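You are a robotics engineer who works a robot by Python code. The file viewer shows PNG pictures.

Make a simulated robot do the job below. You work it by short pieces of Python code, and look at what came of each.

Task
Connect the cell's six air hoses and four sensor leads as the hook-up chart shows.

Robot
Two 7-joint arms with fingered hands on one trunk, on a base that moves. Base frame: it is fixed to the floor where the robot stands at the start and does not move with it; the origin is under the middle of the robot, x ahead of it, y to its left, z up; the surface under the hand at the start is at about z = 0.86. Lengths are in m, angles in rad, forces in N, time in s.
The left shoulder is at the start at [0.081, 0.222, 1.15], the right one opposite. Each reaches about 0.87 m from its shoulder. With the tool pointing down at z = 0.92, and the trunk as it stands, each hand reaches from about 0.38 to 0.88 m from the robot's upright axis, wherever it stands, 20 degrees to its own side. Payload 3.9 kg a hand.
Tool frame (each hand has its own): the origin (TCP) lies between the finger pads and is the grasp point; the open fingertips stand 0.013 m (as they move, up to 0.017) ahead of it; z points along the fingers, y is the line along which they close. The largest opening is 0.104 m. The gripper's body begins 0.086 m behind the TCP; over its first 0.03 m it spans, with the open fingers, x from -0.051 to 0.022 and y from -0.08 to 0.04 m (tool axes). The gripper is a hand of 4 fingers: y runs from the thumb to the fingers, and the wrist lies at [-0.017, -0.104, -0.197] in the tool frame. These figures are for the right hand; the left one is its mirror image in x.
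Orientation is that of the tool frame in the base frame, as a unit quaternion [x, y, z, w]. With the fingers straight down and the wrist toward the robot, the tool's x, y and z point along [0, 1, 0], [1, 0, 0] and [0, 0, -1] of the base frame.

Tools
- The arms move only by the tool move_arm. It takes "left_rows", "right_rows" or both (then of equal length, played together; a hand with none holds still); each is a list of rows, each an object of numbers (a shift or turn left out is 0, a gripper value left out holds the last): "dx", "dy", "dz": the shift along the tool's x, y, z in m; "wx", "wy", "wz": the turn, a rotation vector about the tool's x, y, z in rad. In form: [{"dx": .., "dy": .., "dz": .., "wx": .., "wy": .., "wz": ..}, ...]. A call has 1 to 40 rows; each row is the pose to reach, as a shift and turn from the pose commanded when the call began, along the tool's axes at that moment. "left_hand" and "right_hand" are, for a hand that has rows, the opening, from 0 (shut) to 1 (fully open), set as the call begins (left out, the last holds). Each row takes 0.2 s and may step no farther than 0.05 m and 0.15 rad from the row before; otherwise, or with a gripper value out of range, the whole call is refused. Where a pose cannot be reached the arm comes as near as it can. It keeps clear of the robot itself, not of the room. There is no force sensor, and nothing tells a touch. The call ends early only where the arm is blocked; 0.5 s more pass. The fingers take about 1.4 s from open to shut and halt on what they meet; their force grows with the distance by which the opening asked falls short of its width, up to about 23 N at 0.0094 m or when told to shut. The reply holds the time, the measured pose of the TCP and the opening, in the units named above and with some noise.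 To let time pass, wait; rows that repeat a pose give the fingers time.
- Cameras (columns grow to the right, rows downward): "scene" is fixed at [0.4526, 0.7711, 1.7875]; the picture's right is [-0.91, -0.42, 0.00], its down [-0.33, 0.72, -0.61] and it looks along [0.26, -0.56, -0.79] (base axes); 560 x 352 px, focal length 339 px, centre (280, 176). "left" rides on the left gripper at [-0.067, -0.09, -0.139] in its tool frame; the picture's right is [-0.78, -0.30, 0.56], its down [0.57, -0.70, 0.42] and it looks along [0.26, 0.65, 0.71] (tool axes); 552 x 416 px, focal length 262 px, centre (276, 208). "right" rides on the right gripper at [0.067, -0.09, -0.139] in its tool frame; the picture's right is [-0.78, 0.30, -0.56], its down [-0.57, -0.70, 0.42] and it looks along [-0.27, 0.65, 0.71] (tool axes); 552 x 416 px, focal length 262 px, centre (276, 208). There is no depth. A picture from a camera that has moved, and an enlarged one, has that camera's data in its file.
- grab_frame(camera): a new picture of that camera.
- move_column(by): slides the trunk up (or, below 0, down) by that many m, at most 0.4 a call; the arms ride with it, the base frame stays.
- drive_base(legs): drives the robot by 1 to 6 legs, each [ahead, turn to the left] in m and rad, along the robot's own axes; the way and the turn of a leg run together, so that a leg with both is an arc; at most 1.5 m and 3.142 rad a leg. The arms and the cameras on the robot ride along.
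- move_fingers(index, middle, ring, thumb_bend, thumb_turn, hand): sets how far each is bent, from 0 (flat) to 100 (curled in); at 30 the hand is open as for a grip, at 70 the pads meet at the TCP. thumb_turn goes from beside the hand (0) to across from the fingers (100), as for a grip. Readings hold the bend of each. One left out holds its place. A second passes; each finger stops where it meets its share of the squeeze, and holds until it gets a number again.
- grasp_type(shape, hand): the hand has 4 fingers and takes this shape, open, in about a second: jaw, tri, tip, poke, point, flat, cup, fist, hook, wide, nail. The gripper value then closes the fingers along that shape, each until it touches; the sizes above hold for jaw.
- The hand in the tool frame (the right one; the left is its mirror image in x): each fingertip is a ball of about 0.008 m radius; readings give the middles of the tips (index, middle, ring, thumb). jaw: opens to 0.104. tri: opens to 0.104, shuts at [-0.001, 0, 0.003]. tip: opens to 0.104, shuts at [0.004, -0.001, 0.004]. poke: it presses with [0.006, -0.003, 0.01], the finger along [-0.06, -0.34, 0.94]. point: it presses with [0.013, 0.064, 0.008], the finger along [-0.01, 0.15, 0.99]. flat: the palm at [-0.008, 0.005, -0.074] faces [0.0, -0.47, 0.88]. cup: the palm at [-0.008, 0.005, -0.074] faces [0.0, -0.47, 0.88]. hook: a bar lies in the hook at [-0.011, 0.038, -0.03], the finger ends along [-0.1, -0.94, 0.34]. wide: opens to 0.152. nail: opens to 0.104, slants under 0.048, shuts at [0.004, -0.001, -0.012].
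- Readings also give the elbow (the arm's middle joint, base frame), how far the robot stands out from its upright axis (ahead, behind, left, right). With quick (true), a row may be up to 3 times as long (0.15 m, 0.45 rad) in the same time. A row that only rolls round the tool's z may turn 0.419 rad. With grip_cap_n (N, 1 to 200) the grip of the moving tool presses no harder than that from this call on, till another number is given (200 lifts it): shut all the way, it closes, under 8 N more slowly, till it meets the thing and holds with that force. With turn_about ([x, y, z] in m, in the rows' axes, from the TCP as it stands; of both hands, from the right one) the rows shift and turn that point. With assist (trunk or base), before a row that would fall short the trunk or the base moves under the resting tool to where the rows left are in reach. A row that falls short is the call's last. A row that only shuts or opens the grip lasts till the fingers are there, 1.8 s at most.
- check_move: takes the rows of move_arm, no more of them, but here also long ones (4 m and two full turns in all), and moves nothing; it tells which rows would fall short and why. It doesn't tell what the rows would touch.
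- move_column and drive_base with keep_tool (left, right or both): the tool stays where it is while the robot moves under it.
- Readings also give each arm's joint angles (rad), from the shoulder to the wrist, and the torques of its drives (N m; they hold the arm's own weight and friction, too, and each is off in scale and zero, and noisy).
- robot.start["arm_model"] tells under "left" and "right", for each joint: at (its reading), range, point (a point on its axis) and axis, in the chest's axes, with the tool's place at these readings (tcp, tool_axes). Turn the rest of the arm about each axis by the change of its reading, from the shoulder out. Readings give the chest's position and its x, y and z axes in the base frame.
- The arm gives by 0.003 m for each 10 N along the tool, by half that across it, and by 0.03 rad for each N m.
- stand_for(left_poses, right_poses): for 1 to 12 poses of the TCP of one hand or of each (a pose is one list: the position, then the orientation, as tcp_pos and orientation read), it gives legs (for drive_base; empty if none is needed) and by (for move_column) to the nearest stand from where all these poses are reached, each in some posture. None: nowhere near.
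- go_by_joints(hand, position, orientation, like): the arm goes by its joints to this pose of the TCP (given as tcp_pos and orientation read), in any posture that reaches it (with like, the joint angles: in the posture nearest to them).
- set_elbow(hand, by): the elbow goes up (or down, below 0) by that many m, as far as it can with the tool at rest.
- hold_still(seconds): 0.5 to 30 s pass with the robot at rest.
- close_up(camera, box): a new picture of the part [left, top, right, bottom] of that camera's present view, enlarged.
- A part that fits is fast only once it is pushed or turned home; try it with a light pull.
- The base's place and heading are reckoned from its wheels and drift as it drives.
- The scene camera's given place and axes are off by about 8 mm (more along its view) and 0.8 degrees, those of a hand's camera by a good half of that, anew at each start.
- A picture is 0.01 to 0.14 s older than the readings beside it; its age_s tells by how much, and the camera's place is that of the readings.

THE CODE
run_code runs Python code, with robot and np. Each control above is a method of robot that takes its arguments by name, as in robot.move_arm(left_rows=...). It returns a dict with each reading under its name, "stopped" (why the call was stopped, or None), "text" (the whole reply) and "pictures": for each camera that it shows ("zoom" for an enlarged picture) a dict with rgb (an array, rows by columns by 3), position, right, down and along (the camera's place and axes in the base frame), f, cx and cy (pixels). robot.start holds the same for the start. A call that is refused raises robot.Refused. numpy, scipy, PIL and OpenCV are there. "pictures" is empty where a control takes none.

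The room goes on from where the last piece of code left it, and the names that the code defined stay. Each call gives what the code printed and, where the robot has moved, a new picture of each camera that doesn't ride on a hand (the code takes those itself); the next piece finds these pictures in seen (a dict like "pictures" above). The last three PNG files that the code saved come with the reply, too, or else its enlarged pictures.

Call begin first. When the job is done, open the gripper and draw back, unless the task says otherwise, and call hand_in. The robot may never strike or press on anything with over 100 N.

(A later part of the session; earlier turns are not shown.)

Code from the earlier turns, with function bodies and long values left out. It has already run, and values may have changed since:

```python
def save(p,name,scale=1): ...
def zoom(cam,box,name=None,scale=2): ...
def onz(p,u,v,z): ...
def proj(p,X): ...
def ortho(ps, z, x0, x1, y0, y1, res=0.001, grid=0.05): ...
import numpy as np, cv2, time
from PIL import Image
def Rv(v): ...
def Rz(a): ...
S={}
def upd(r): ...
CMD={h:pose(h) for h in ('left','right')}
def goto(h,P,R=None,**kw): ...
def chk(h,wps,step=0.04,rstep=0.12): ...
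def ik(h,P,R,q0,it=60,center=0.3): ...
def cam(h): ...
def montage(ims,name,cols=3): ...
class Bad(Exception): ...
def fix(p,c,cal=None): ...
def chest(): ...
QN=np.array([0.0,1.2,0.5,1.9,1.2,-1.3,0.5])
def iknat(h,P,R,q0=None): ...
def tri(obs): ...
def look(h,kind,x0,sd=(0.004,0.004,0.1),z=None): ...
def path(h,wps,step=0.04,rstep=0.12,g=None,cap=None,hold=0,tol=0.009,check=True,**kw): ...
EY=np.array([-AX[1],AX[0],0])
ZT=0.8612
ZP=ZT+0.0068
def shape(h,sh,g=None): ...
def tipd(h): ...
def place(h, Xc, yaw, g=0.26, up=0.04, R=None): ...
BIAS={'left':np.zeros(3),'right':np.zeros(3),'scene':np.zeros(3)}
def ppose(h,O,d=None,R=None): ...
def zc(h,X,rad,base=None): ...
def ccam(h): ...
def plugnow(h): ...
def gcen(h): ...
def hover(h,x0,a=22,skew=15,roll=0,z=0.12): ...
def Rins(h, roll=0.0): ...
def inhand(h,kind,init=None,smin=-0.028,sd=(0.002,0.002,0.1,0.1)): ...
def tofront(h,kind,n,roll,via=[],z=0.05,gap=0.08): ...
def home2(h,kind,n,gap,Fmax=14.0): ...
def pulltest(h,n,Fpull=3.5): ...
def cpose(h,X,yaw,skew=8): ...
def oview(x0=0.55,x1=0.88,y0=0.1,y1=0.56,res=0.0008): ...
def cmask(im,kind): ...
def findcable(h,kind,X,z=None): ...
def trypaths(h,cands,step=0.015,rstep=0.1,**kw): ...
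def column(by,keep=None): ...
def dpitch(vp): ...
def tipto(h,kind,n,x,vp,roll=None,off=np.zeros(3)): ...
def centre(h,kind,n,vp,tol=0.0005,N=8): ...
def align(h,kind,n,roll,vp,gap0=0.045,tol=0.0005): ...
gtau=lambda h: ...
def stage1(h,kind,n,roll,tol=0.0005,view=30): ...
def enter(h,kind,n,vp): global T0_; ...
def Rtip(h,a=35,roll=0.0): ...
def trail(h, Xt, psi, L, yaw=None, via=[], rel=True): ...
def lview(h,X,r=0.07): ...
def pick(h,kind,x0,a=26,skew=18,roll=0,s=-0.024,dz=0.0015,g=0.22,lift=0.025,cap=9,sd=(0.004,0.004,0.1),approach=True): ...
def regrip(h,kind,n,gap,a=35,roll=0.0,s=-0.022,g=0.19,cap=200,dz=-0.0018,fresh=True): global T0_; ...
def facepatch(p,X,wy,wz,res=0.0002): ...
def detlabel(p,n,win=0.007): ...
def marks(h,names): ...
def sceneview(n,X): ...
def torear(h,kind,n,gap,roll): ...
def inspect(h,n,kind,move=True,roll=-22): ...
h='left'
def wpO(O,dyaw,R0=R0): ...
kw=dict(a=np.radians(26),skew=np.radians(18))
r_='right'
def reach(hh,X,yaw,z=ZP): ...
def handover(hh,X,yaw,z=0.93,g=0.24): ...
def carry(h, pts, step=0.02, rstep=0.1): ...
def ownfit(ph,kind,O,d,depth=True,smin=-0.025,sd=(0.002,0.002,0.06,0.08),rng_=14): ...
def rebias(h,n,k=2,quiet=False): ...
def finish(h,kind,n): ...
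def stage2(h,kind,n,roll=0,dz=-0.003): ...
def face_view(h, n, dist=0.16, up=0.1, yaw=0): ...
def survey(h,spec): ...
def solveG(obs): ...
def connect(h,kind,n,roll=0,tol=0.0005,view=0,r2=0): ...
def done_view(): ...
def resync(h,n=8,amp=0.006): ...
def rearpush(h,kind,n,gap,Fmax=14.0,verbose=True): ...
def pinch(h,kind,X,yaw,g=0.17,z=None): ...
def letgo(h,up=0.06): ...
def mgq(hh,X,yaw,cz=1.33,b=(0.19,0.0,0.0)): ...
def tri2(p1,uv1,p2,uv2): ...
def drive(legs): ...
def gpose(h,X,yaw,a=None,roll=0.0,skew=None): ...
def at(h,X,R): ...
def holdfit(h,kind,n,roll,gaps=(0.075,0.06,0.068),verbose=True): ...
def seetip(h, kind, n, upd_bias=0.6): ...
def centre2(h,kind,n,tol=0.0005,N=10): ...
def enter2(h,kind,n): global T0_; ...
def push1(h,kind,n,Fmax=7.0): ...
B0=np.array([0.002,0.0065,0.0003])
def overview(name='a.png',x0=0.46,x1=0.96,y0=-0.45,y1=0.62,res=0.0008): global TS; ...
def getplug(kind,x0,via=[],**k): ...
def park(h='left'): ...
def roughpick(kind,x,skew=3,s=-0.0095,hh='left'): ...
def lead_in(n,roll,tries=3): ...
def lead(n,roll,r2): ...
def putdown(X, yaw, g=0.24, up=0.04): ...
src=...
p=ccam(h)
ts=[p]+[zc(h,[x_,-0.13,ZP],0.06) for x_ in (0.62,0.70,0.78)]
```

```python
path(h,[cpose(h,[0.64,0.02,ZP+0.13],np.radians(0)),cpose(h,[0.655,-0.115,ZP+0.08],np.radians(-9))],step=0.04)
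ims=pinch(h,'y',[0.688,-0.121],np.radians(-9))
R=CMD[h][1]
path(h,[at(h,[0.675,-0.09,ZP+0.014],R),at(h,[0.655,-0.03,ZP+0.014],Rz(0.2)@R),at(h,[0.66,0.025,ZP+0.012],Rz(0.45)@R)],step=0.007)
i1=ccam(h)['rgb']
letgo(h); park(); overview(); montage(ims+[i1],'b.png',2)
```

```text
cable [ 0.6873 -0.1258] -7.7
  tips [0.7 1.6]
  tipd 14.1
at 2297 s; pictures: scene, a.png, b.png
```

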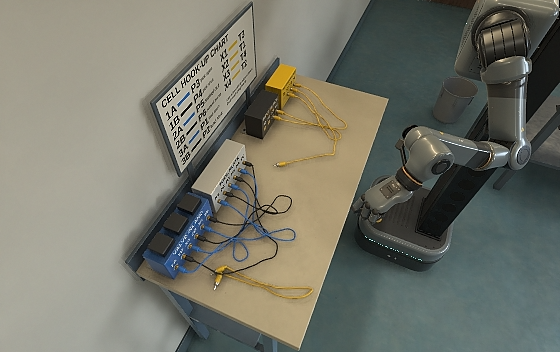

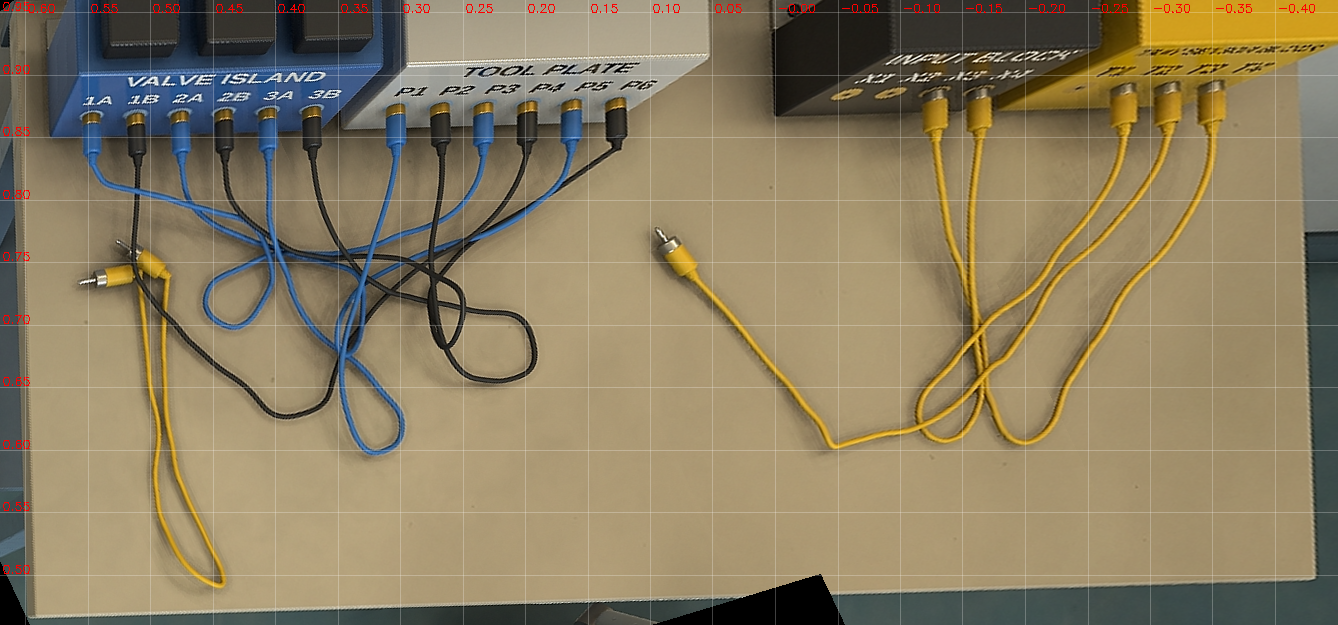

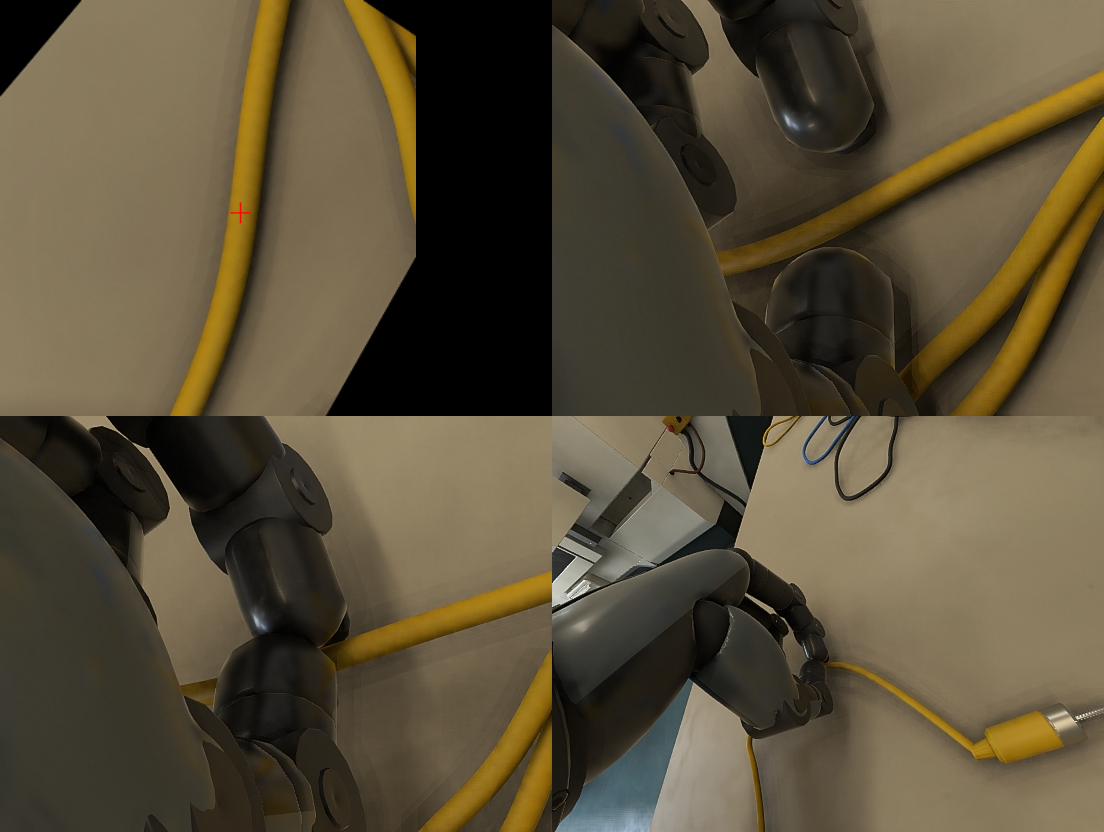

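```python
column(1.30-chest()[0][2])
w=[cpose(h,[0.51,0.44,ZP+0.09],np.radians(20))]
print(chk(h,w+[cpose(h,[0.535,0.459,ZP],np.radians(20))],0.045,0.14)[:150])
path(h,w,step=0.04)
ims=pinch(h,'y',[0.533,0.459],np.radians(20),g=0.145)
montage(ims+[ccam(h)['rgb']],'a.png',2)
```

```text
every row is in reach
left fingertips at the last pose, as now bent (base frame): [[0.528, 0.471, 0.864], [0.521, 0.443, 0.899], [0.506, 0.431, 0.907]
cable [0.5349 0.4548] 23.5
  tips [-0.3  0.7]
  tipd 13.5
at 2306 s; pictures: scene, a.png
```

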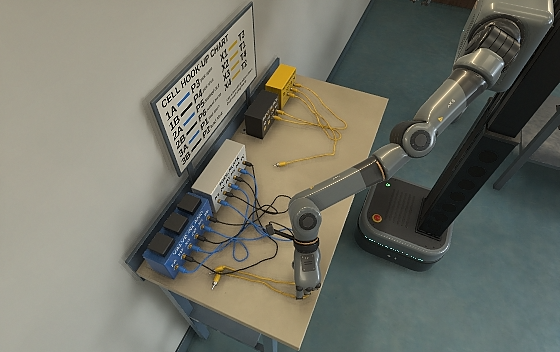

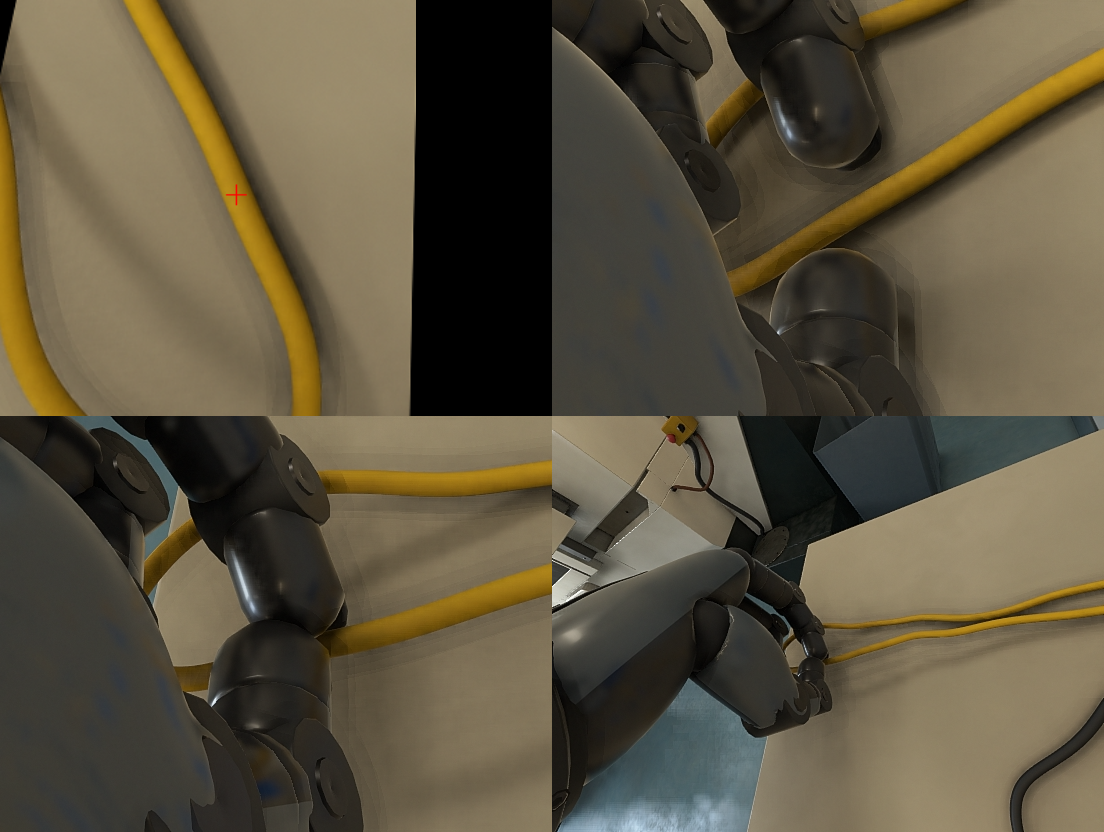

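```python
R=CMD[h][1]
w=[at(h,[0.54,0.465,0.99],R),at(h,[0.55,0.475,1.10],R)]
print(chk(h,w,0.045,0.14)[:100]); path(h,w,step=0.01)
montage([zc('scene',[0.68,0.5,0.92],0.16)['rgb'],ccam(h)['rgb']],'a.png',2)
```

```text
every row is in reach
left fingertips at the last pose, as now bent (base frame): [[0.548, 0.475, 1.
at 2311 s; pictures: scene, a.png
```

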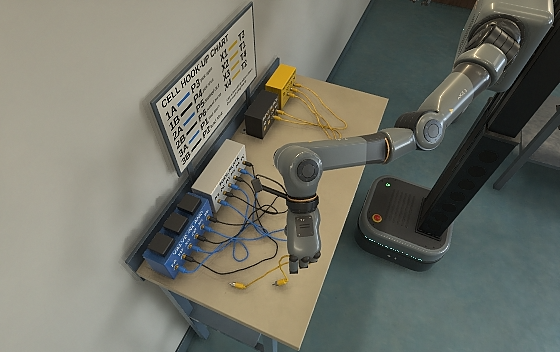

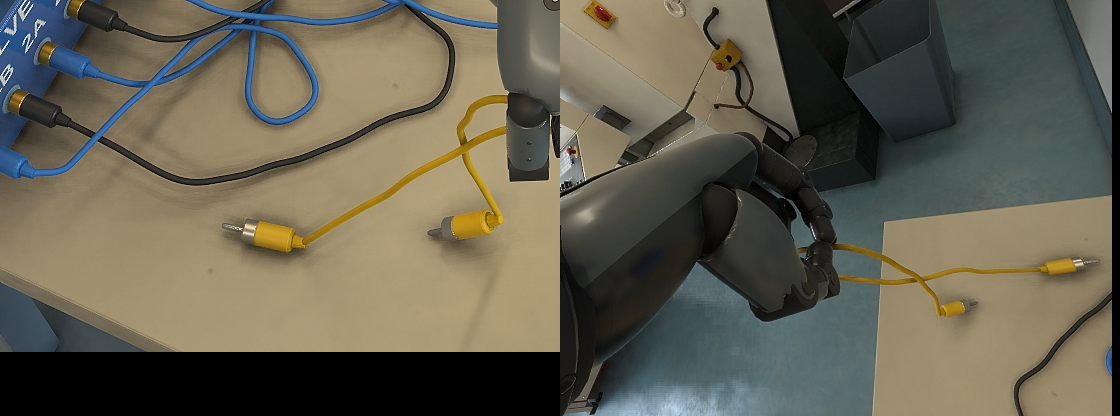

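```python
path(h,[at(h,[0.585,0.485,1.12],R)],step=0.01); column(0.15); upd(robot.hold_still(seconds=2.5))
ps=zc('scene',[0.60,0.49,1.0],0.2); ph=ccam(h); print(gcen(h))
montage([ps['rgb'],ph['rgb']],'a.png',2)
```

```text
[0.5847 0.4851 1.2668]
at 2319 s; pictures: scene, a.png
```

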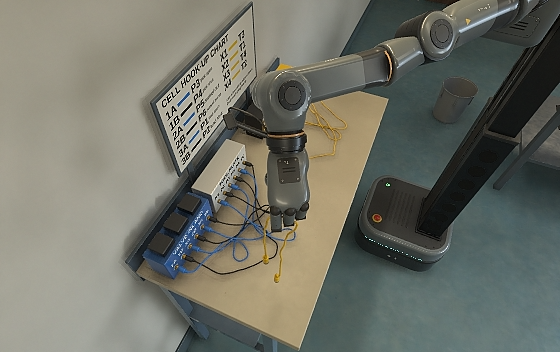

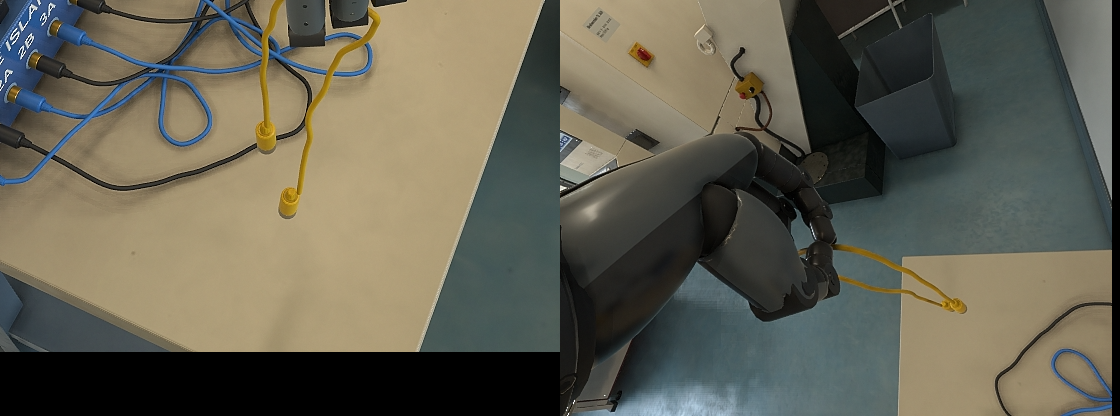

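```python
g=gcen(h)
for a,b in (((288,203),(388,305)),((266,137),(399,307))): X,e=tri2(ps,a,ph,b); print(X,(X-g).round(3),e)
```

```text
[0.592 0.491 0.961] [ 0.007  0.006 -0.306] 0.0041
[0.617 0.479 1.028] [ 0.032 -0.006 -0.239] 0.0029
at 2319 s; pictures: none, as the robot has not moved
```

```python
Z=ZT; Ra=Rz(-0.15)@R; Rb=Rz(-0.4)@R; Rc=Rz(-0.55)@R
w1=[at(h,[0.555,0.50,Z+0.37],R),at(h,[0.555,0.495,Z+0.338],R),at(h,[0.55,0.42,Z+0.32],R),at(h,[0.545,0.31,Z+0.268],Ra)]
w2=[at(h,[0.548,0.195,Z+0.237],Ra),at(h,[0.55,0.105,Z+0.168],Rb),at(h,[0.555,0.05,Z+0.068],Rb),at(h,[0.555,0.01,Z+0.028],Rb),at(h,[0.55,-0.17,Z+0.02],Rc)]
print(chk(h,w1+w2,0.045,0.14)[:200])
path(h,w1,step=0.009); column(-0.05,keep='left'); path(h,w2,step=0.009)
letgo(h); park(); overview()
```

```text
every row is in reach
left fingertips at the last pose, as now bent (base frame): [[0.551, -0.171, 0.879], [0.533, -0.179, 0.923], [0.514, -0.181, 0.931], [0.545, -0.183, 0.881]]
at 2353 s; pictures: scene, a.png
```

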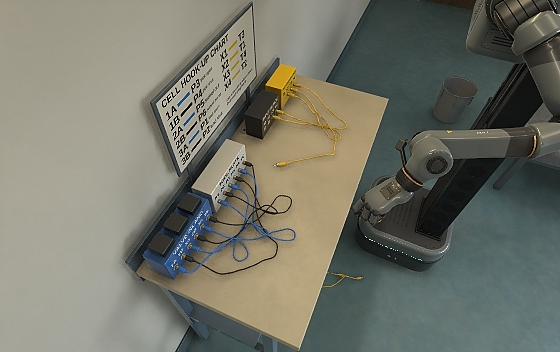

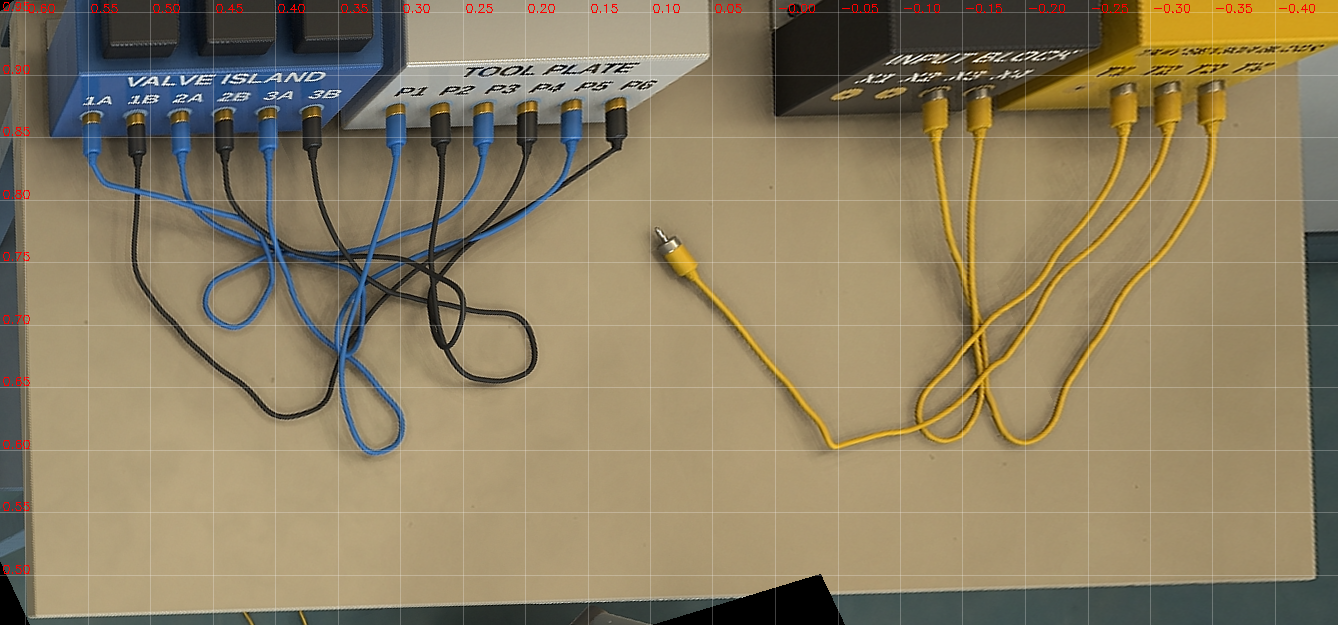

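```python
p=fix(zoom('scene',[295,245,388.4,303.7]),'scene'); save(p,'a.png',2)
for uv in ((170,245),(300,195),(390,200),(230,175)): print(uv,onz(p,*uv,0.005).round(3))
print(S['robot x, y, heading'],S['trunk travel left (down, up)'],S['stands out'],chest()[0],tipd(h))
Image.fromarray(ortho([fix(zoom('scene',[280,200,440,301]),'scene')],0.004,0.15,0.75,-0.35,0.45,0.001)).save('b.png')
```

```text
(170, 245) [0.484 0.099 0.005]
(300, 195) [0.393 0.006 0.005]
(390, 200) [ 0.318 -0.024  0.005]
(230, 175) [0.457 0.016 0.005]
[0.2028, -0.3813, -0.009] [-0.852, 0.088] [0.385, 0.244, 0.685, 0.654] [ 0.2034 -0.3842  1.3992] 38.2
at 2353 s; pictures: a.png, b.png
```

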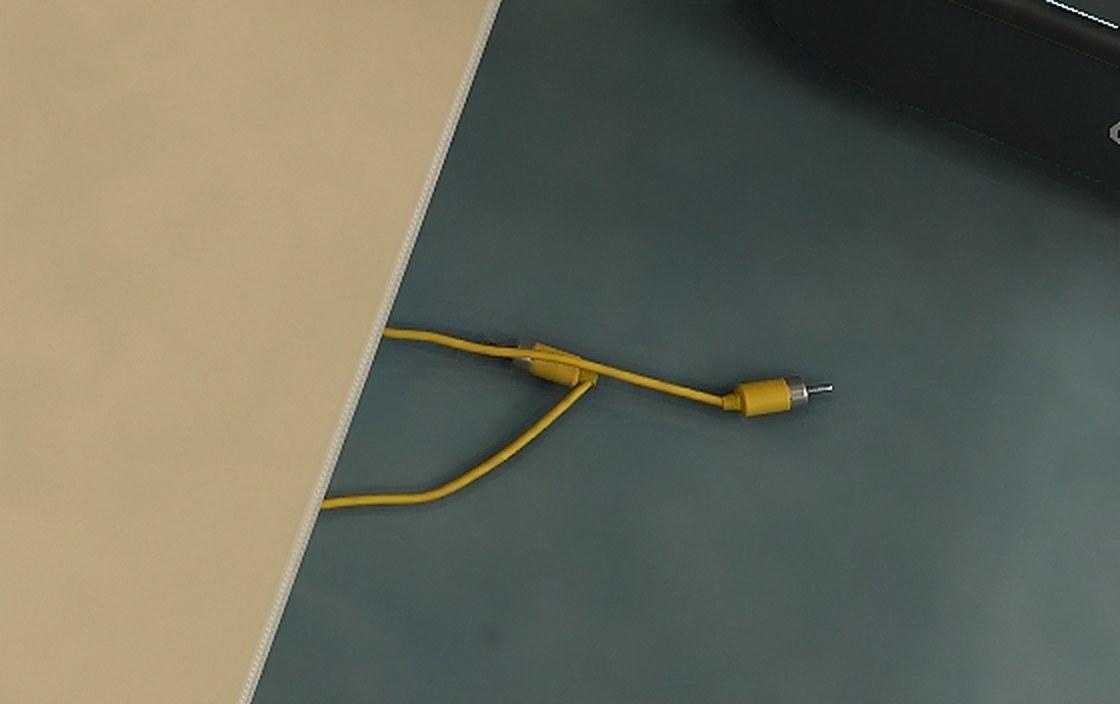

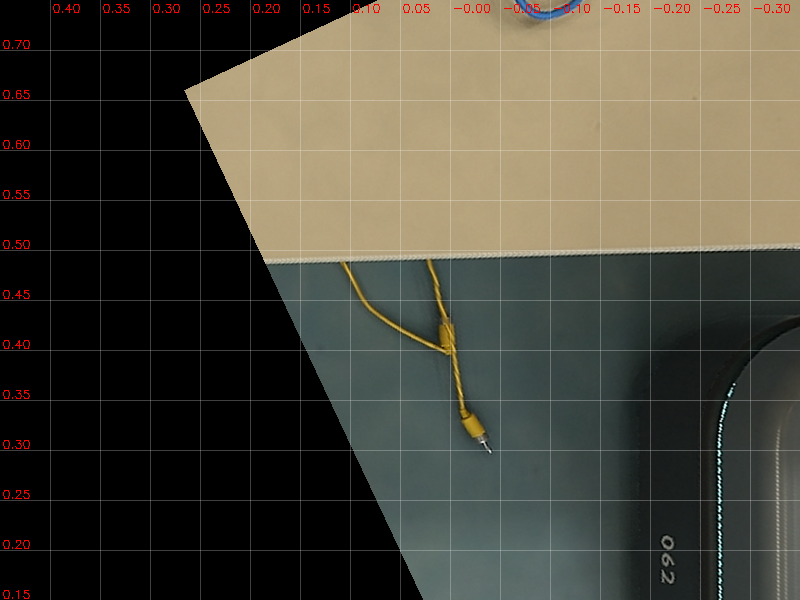

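```python
ps=fix(cam('scene'),'scene'); Image.fromarray(np.asarray(ps['rgb']).astype(np.uint8)).resize((1400,880),Image.BICUBIC).save('a.png')
for nm,uv in (('leg',(496,187)),('leg2',(523,108)),('bin',(448,120)),('base front-left',(362,245)),('base rear-left',(432,270))): print(nm,onz(ps,*uv,0.0).round(2))
print({k:S[k] for k in S if 'elbow' in k},CMD[r_][0])
for bx in (0.2,0.05,-0.05):
    for cz in (0.56,0.62,0.7):
        P,R=gpose(h,[0.327,-0.022,0.007],np.radians(-150),**kw); b=np.array([bx,-0.384,cz])
        q,e,mg,pts=ik(h,P-b,R,QN,it=80); print(bx,cz,'%.3f %.2f'%(e,mg),np.round(q,2),'elbow',(np.array(pts[3])+b).round(2))
```

```text
leg [-0.31 -0.99  0.  ]
leg2 [-0.45 -1.91  0.  ]
bin [ 0.07 -1.51  0.  ]
base front-left [ 0.36 -0.22  0.  ]
base rear-left [-0.03 -0.24  0.  ]
{'left_elbow': [0.0536, -0.0259, 1.2484], 'right_elbow': [0.1637, -0.8394, 1.5253]} [ 0.517  -0.9807  1.1118]
0.2 0.56 0.000 0.37 [-0.78  0.49  0.22  1.77  1.48 -1.28 -1.25] elbow [ 0.08 -0.04  0.37]
0.2 0.62 0.000 0.50 [-0.65  0.54  0.09  1.51  1.54 -1.17 -1.37] elbow [ 0.11 -0.02  0.42]
0.2 0.7 0.000 0.76 [-0.39  0.47  0.04  1.04  1.55 -1.15 -1.61] elbow [ 0.18 -0.03  0.45]
0.05 0.56 0.000 0.74 [-0.42  0.76 -0.05  1.6   1.61 -1.12 -1.03] elbow [0.03 0.03 0.36]
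0.05 0.62 0.000 0.87 [-0.28  0.65 -0.09  1.33  1.58 -1.12 -1.18] elbow [0.07 0.01 0.39]
0.05 0.7 0.000 0.67 [ 0.02  0.47 -0.02  0.7   1.52 -1.15 -1.53] elbow [ 0.16 -0.03  0.44]
-0.05 0.56 0.000 0.86 [-0.09  0.75 -0.16  1.35  1.62 -1.15 -0.98] elbow [0.02 0.03 0.34]
-0.05 0.62 0.000 0.85 [ 0.04  0.61 -0.15  1.02  1.56 -1.16 -1.17] elbow [0.06 0.   0.38]
-0.05 0.7 0.036 0.51 [ 0.25  0.47 -0.15  0.55  1.58 -1.13 -1.46] elbow [ 0.18 -0.05  0.48]
at 2353 s; pictures: a.png
```

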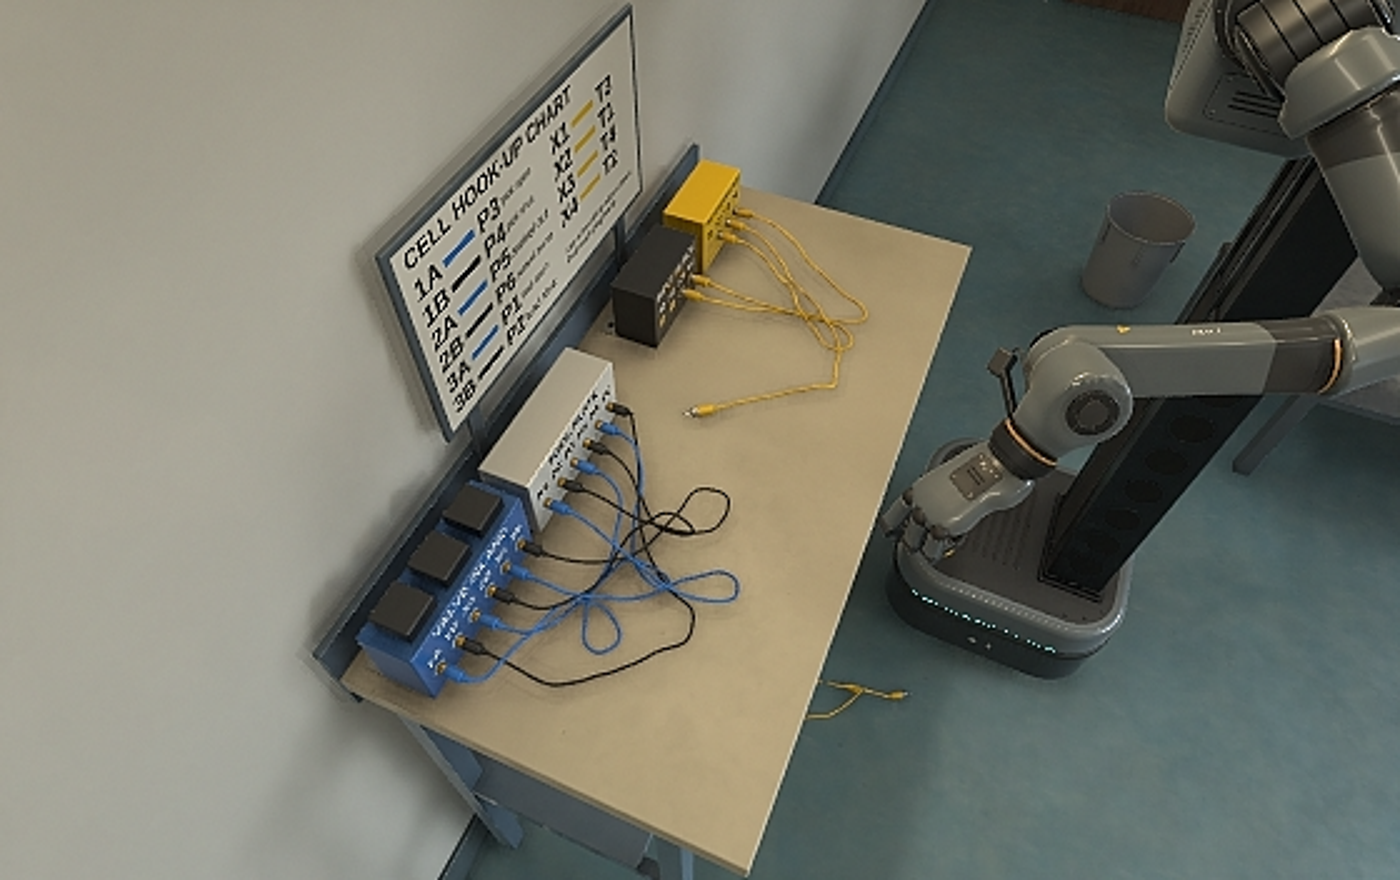

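```python
CB=CMD[h]; drive([[-0.17,0]]); print(CMD[h][0],CMD[r_][0])
def Hf(X,yaw,skew=16): return gpose(h,np.array(X,float),np.radians(yaw),a=np.radians(26),skew=np.radians(skew))
cz=chest()[0][2]
w=[Hf([0.33,0.16,cz-0.42],-40),Hf([0.30,0.06,cz-0.45],-110),Hf([0.27,0.02,cz-0.47],-150)]
path(h,w,step=0.04); print(S['stands out'],S['left_elbow'],S['left_joint angles'])
column(-0.4); print(chest()[0],gcen(h),S['stands out'])
```

```text
None [0.0377, -0.3819, -0.006] [0.384, 0.235, 0.685, 0.653]
[0.2523 0.2457 1.0186] [ 0.3516 -0.979   1.1125]
[0.385, 0.235, 0.598, 0.653] [-0.0189, 0.0809, 1.2841] [-0.682, 1.018, 0.113, 1.817, 1.873, -1.115, -1.051]
[ 0.036  -0.3821  0.9994] [0.2703 0.0206 0.5307] [0.384, 0.235, 0.598, 0.653]
at 2365 s; pictures: scene
```

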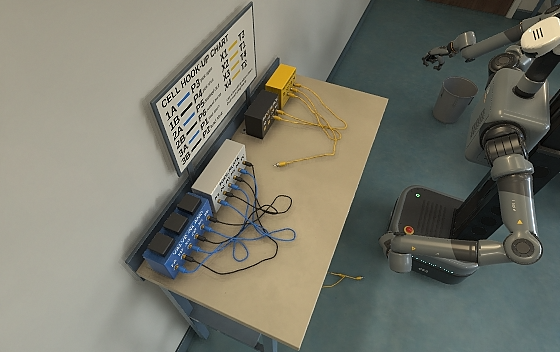

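```python
column(-0.37); print(chest()[0],gcen(h),S['stopped']); resync(h); resync(h,6)
ZT0,ZP0=ZT,ZP; ZT,ZP=0.0,0.0068
x0=np.array([0.322,-0.025,np.radians(-150)])
path(h,[hover(h,x0,a=26,skew=16,z=0.09)],step=0.025,hold=1)
x,sc,im=look(h,'y',x0,(0.008,0.008,0.15)); print(x,np.degrees(x[2]),sc)
ph=zc(h,np.r_[x[:2],ZP],0.04); ps=zc('scene',np.r_[x[:2],ZP],0.04)
montage([im,ccam(h)['rgb'],ps['rgb']],'a.png',3)
```

```text
[ 0.0348 -0.3811  0.6301] [0.2704 0.021  0.1605] None
resync [-0.1  1.3  0.4] [0.6 1.  0.6] [-0.06 -0.02 -0.21]
resync [ 1.   0.  -1.7] [0.9 0.5 0.8] [0.03 0.   0.03]
[ 0.3288 -0.0173 -2.5684] -147.16055591295438 0.530461756156332
at 2380 s; pictures: scene, a.png
```

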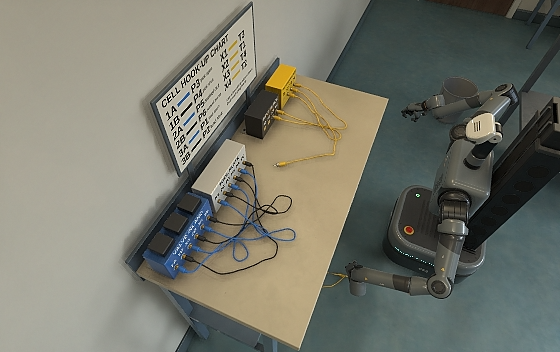

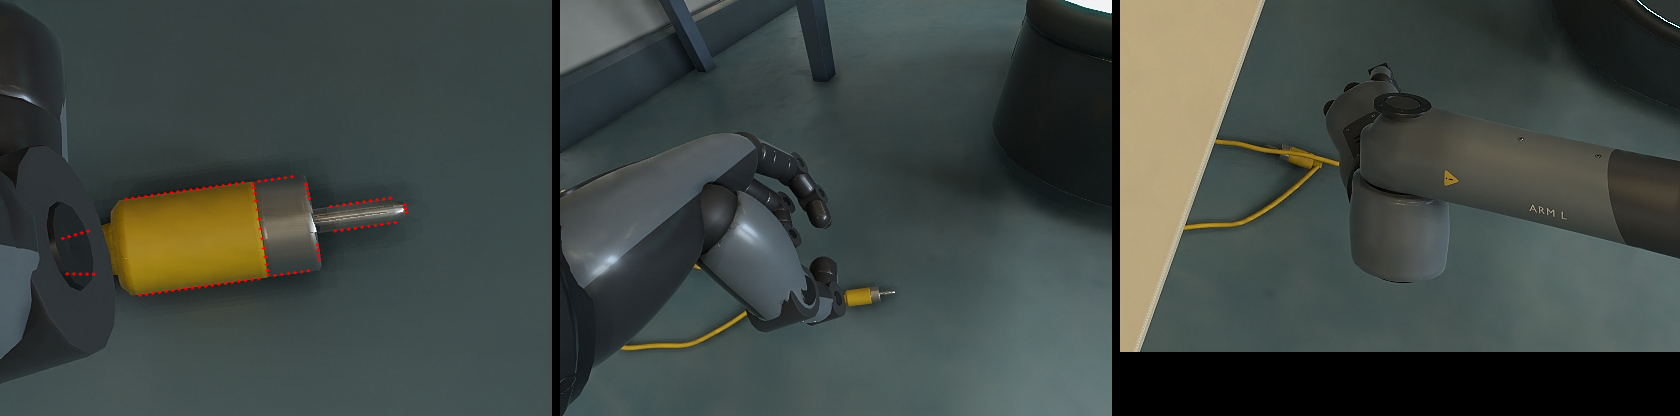

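```python
obs=[]
for off,zz in (([0,0,0],0.04),([0.03,-0.055,0],0.04),([-0.015,0.03,0],0.05)):
    P,R=hover(h,x,a=26,skew=16,z=zz); goto(h,P+off,R,step=0.02,hold=1)
    xi,sci,im=look(h,'y',x,(0.004,0.004,0.05)); p=ccam(h); print(xi,'%.2f'%sci); obs.append((p,*proj(p,np.r_[xi[:2],ZP])))
print(tri(obs))
```

```text
[ 0.3276 -0.0179 -2.5708] 0.56
[ 0.3284 -0.0181 -2.5709] 0.51
[ 0.3275 -0.0173 -2.5681] 0.53
(array([ 0.3283, -0.0186,  0.0047]), [np.float64(0.3203688314234315), np.float64(0.35505963170945115), np.float64(0.12280061355593984)])
at 2384 s; pictures: scene, 5548_zoom.png, 5552_zoom.png, 5556_zoom.png
```

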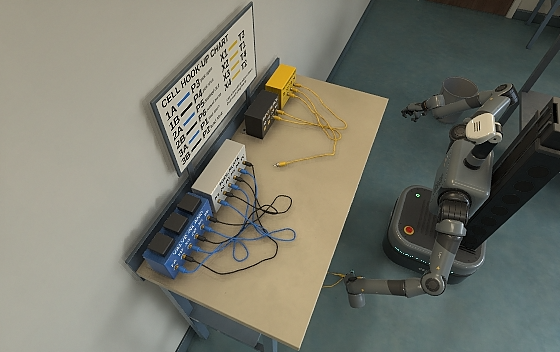

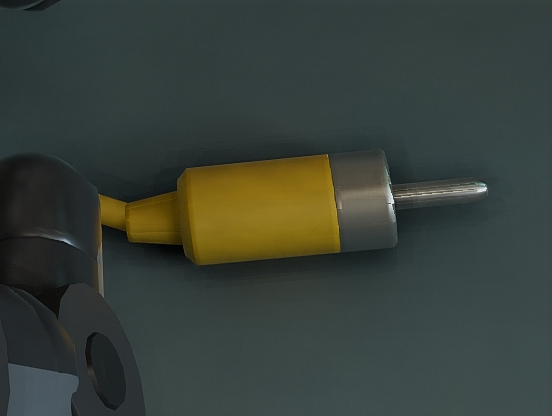

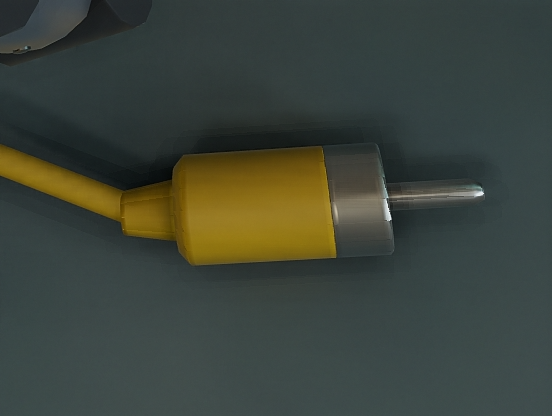

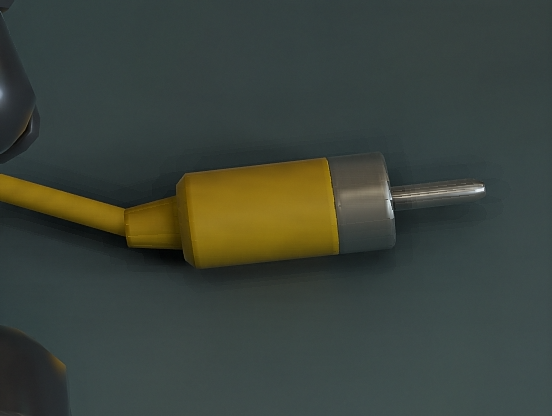

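```python
ZP=0.0058
try:
    ims=pick(h,'y',[0.328,-0.018,-2.57],skew=16,s=-0.0245); montage(ims+[ccam(h)['rgb']],'a.png',2)
except Bad as e: print('BAD',e)
```

```text
seen [ 0.3282 -0.0167] -147.3 sc 0.57
  down [ 0.1 -0.1  4.2] [4.6 3.8]
  down [ 0.5 -1.   4.8] [4.8 4.8]
  down [-0.1 -1.4  4.5] [4.7 4.4]
  closed 26.2 [5.6 4.7]
inhand sc 0.37 O_tool [-20.3 -13.4  -2.4] d_tool [-0.83 -0.5   0.24] yaw,pitch [-161.5    8.6] grip s -20.0 tips above axis 5.5 tipd 27.2
at 2394 s; pictures: scene, a.png
```

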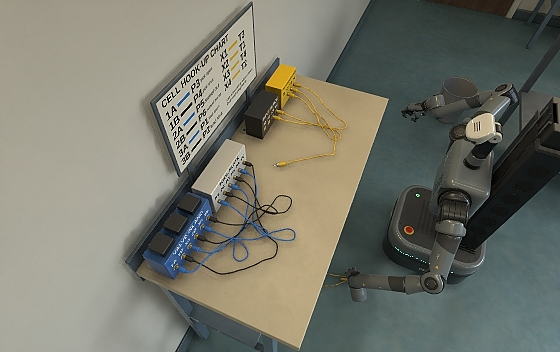

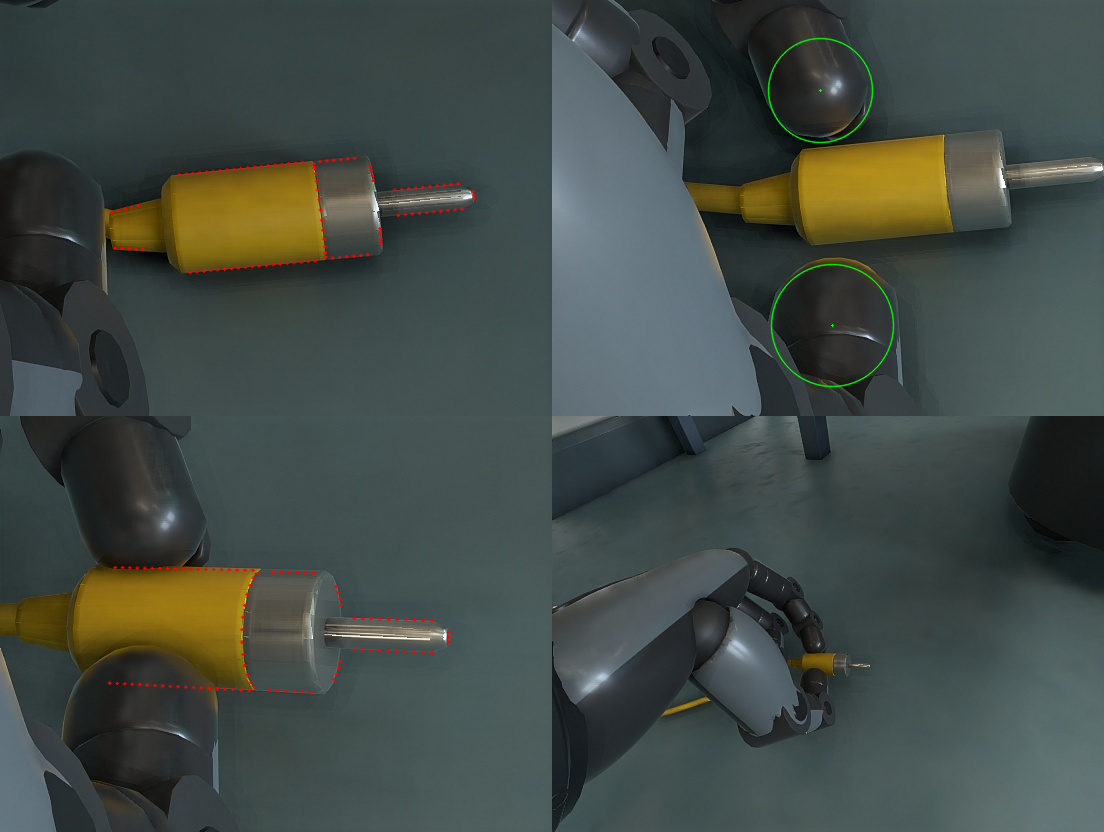

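```python
ZP=0.0078
src=src.replace("(0.001 if h=='left' else -0.001)","(0.002 if h=='left' else -0.002)"); exec(src)
O0,d0=plugnow(h); Xc=(O0-0.015*d0)[:2]+0.01*d0[:2]; yw=np.arctan2(d0[1],d0[0])
place(h,Xc,yw,g=0.24)
try:
    ims=pick(h,'y',[Xc[0],Xc[1],yw],skew=16,s=-0.0245,sd=(0.006,0.006,0.15)); montage(ims+[ccam(h)['rgb']],'a.png',2)
except Bad as e: print('BAD',e)
```

```text
seen [ 0.3222 -0.0171] -164.6 sc 0.51
  down [-0.  -0.9  2.8] [4.2 1.4]
  closed 25.7 [4.6 2.2]
inhand sc 0.39 O_tool [-23.1  -8.7   3.3] d_tool [-0.88 -0.31  0.37] yaw,pitch [-166.8    3.1] grip s -24.5 tips above axis 6.6 tipd 25.7
at 2406 s; pictures: scene, a.png
```

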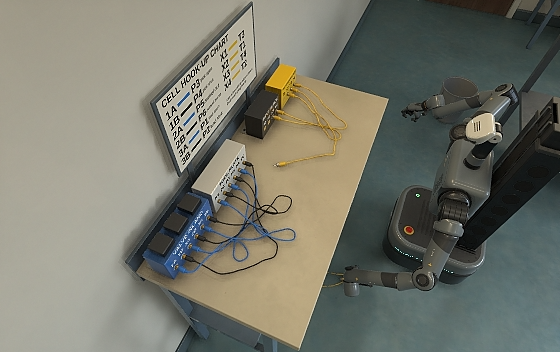

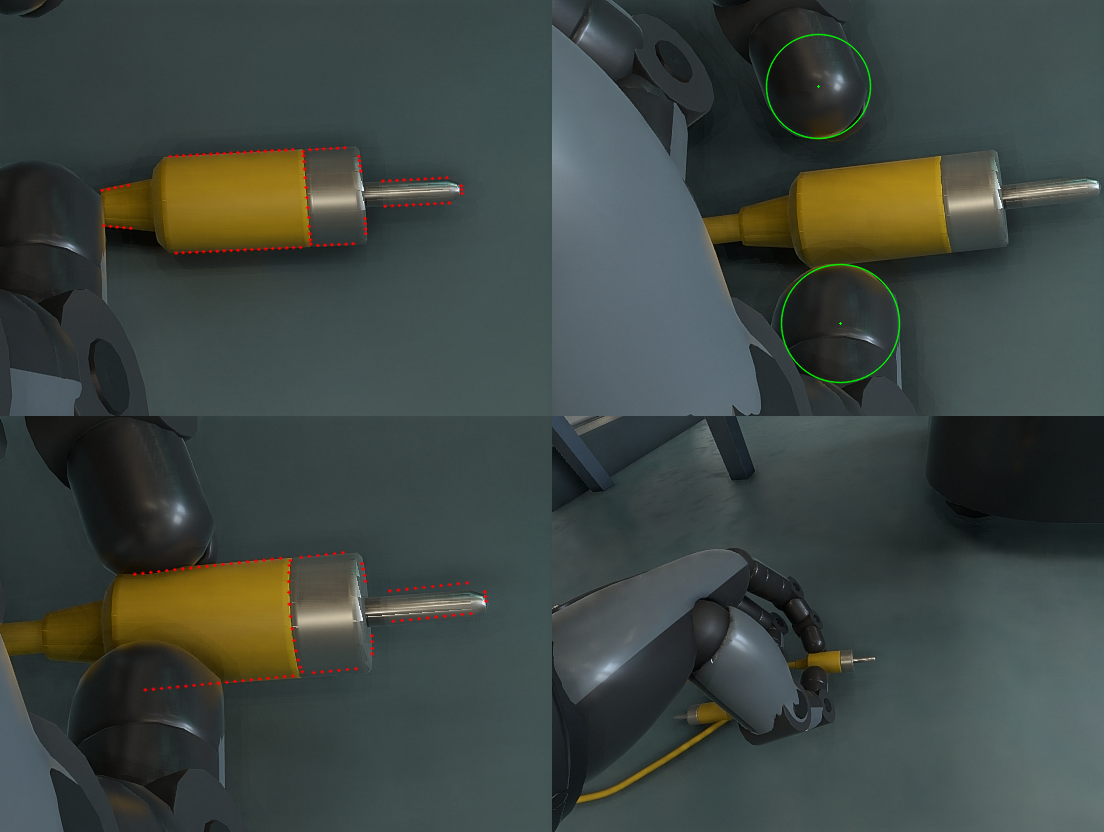

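```python
ZT,ZP=ZT0,ZP0
def Pq(O,yaw,pitch,roll=0): return ppose(h,np.array(O,float),None,Rz(np.radians(yaw))@Rv(-EY*np.radians(pitch))@Rins(h,roll))
O0,d0=plugnow(h)
carry(h,[([O0[0],O0[1],0.10],-165),([0.31,0.04,0.18],-100),([0.33,0.10,0.22],-30)],step=0.02)
column(0.15)
cz=chest()[0][2]
w=[Pq([0.36,0.16,cz-0.36],10,30),Pq([0.37,0.20,cz-0.28],30,60)]
print(chk(h,w,0.045,0.14)[:200]); path(h,w,step=0.02)
print(S['stands out'],S['robot x, y, heading'],tipd(h))
column(0.3); print(chest()[0],plugnow(h)[0])
montage([ccam(h)['rgb']],'a.png',1)
```

```text
left hand would fall short: row 12 (row 12: the arm would meet the robot's body; short by 0.012 m and 0.087 rad; another posture of the arm reaches the last pose; with assist the robot looks for a pla
Traceback (most recent call last):
  File "code236", line 8, in <module>
    print(chk(h,w,0.045,0.14)[:200]); path(h,w,step=0.02)
                                      ~~~~^^^^^^^^^^^^^^^
  File "code33", line 13, in path
    if 'every row' not in c: raise Bad('unreach: '+c[:300])
                             ^^^^^^^^^^^^^^^^^^^^^^^^^^^^^^
Bad: unreach: left hand would fall short: row 14 (row 14: the arm would meet the robot's body; short by 0.013 m and 0.087 rad; another posture of the arm reaches the last pose; with assist the robot looks for a place from which the rows are in reach)
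left fingertips at the last pose, as now bent (base frame): [[0
at 2415 s; pictures: scene
```

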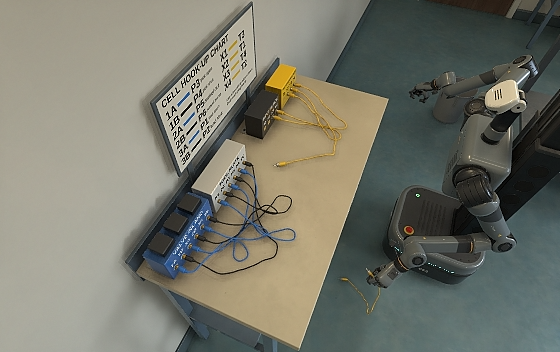

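```python
cz=chest()[0][2]
cands=[[Pq([0.33,0.22,cz-0.38],20,25),Pq([0.32,y_,cz-dz_],yw_,p_)] for y_,dz_,yw_,p_ in ((0.36,0.30,50,60),(0.40,0.30,55,60),(0.36,0.33,40,50),(0.40,0.33,50,45))]
wp=trypaths(h,cands,step=0.02); print(plugnow(h),S['stands out'],tipd(h),S['left_joint angles'])
column(0.3); print(chest()[0],plugnow(h)[0])
montage([ccam(h)['rgb']],'a.png',1)
```

```text
(array([0.3158, 0.3593, 0.4839]), array([0.3148, 0.3955, 0.8629])) [0.384, 0.235, 0.745, 0.654] 24.8 [0.042, -0.131, 1.035, 1.611, -1.285, -0.686, 2.998]
[ 0.0363 -0.3819  1.0798] [0.3163 0.3585 0.7807]
at 2425 s; pictures: scene, a.png
```

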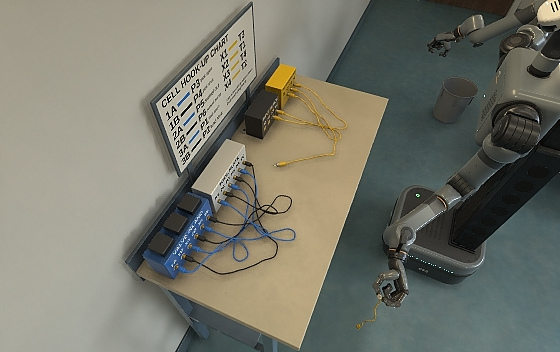

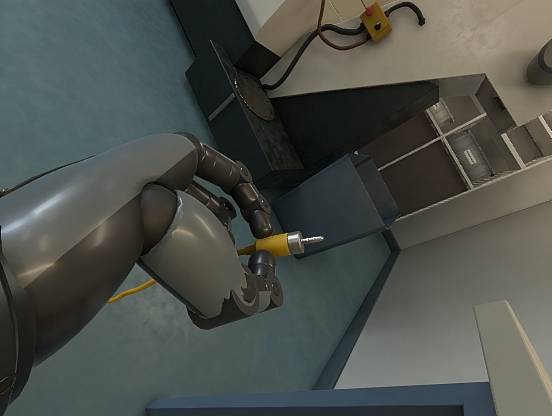

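```python
column(0.39); print(chest()[0],plugnow(h)[0],S['trunk travel left (down, up)'])
for O,yw_,p_,rl in (([0.36,0.33,1.57],20,60,0),([0.36,0.33,1.57],0,60,0),([0.36,0.36,1.57],30,75,0),([0.36,0.36,1.57],-20,60,0),([0.36,0.36,1.57],20,60,-25)):
    P,R=Pq(O,yw_,p_,rl); q,e,mg=iknat(h,P,R,np.array(S['left_joint angles']))
    print(O,yw_,p_,rl,'%.3f %.2f'%(e,mg),np.round(q,2),chk(h,[(P,R)],0.045,0.14)[:110].replace('\n',' '))
```

```text
[ 0.0366 -0.3819  1.4699] [0.3162 0.3587 1.1716] [-0.923, 0.017]
[0.36, 0.33, 1.57] 20 60 0 0.000 0.36 [ 0.98  0.37  1.18  2.15 -0.5  -1.46  1.17] every row is in reach left fingertips at the last pose, as now bent (base frame): [[0.334, 0.327, 1.554], [0.3
[0.36, 0.33, 1.57] 0 60 0 0.000 0.32 [-0.17  0.75  1.23  2.19  0.62 -1.42  1.88] every row is in reach left fingertips at the last pose, as now bent (base frame): [[0.336, 0.334, 1.554], [0.2
[0.36, 0.36, 1.57] 30 75 0 0.000 0.41 [ 0.75  0.28  1.15  2.1  -0.49 -1.09  1.62] every row is in reach left fingertips at the last pose, as now bent (base frame): [[0.338, 0.356, 1.55], [0.31
[0.36, 0.36, 1.57] -20 60 0 0.000 0.64 [-0.31  0.9   1.39  1.87  1.18 -1.3   1.53] every row is in reach left fingertips at the last pose, as now bent (base frame): [[0.34, 0.37, 1.554], [0.294
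[0.36, 0.36, 1.57] 20 60 -25 0.000 0.47 [-0.27  0.88  1.29  2.04  0.84 -1.44  2.03] every row is in reach left fingertips at the last pose, as now bent (base frame): [[0.337, 0.361, 1.551], [0.2
at 2433 s; pictures: scene
```

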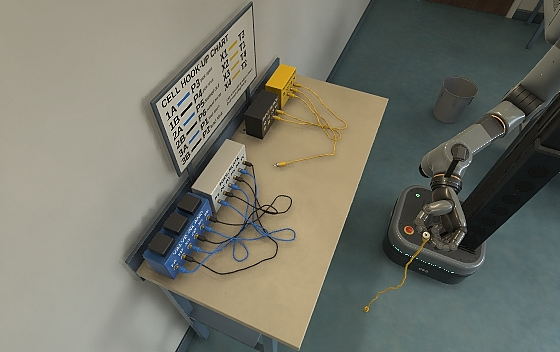

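```python
path(h,[Pq([0.36,0.36,1.61],-20,60)],step=0.015); upd(robot.hold_still(seconds=3))
ps=zc('scene',[0.36,0.36,1.05],0.25); print(plugnow(h)[0],tipd(h))
im,sc=inhand(h,'y')
montage([ps['rgb'],im],'a.png',2)
```

```text
[0.3588 0.3606 1.6108] 24.0
inhand sc 0.53 O_tool [-25.4  -8.2  -1. ] d_tool [-0.94 -0.3   0.17] yaw,pitch [-16.7  72. ] grip s -22.7 tips above axis 2.3 tipd 24.0
at 2445 s; pictures: scene, a.png
```

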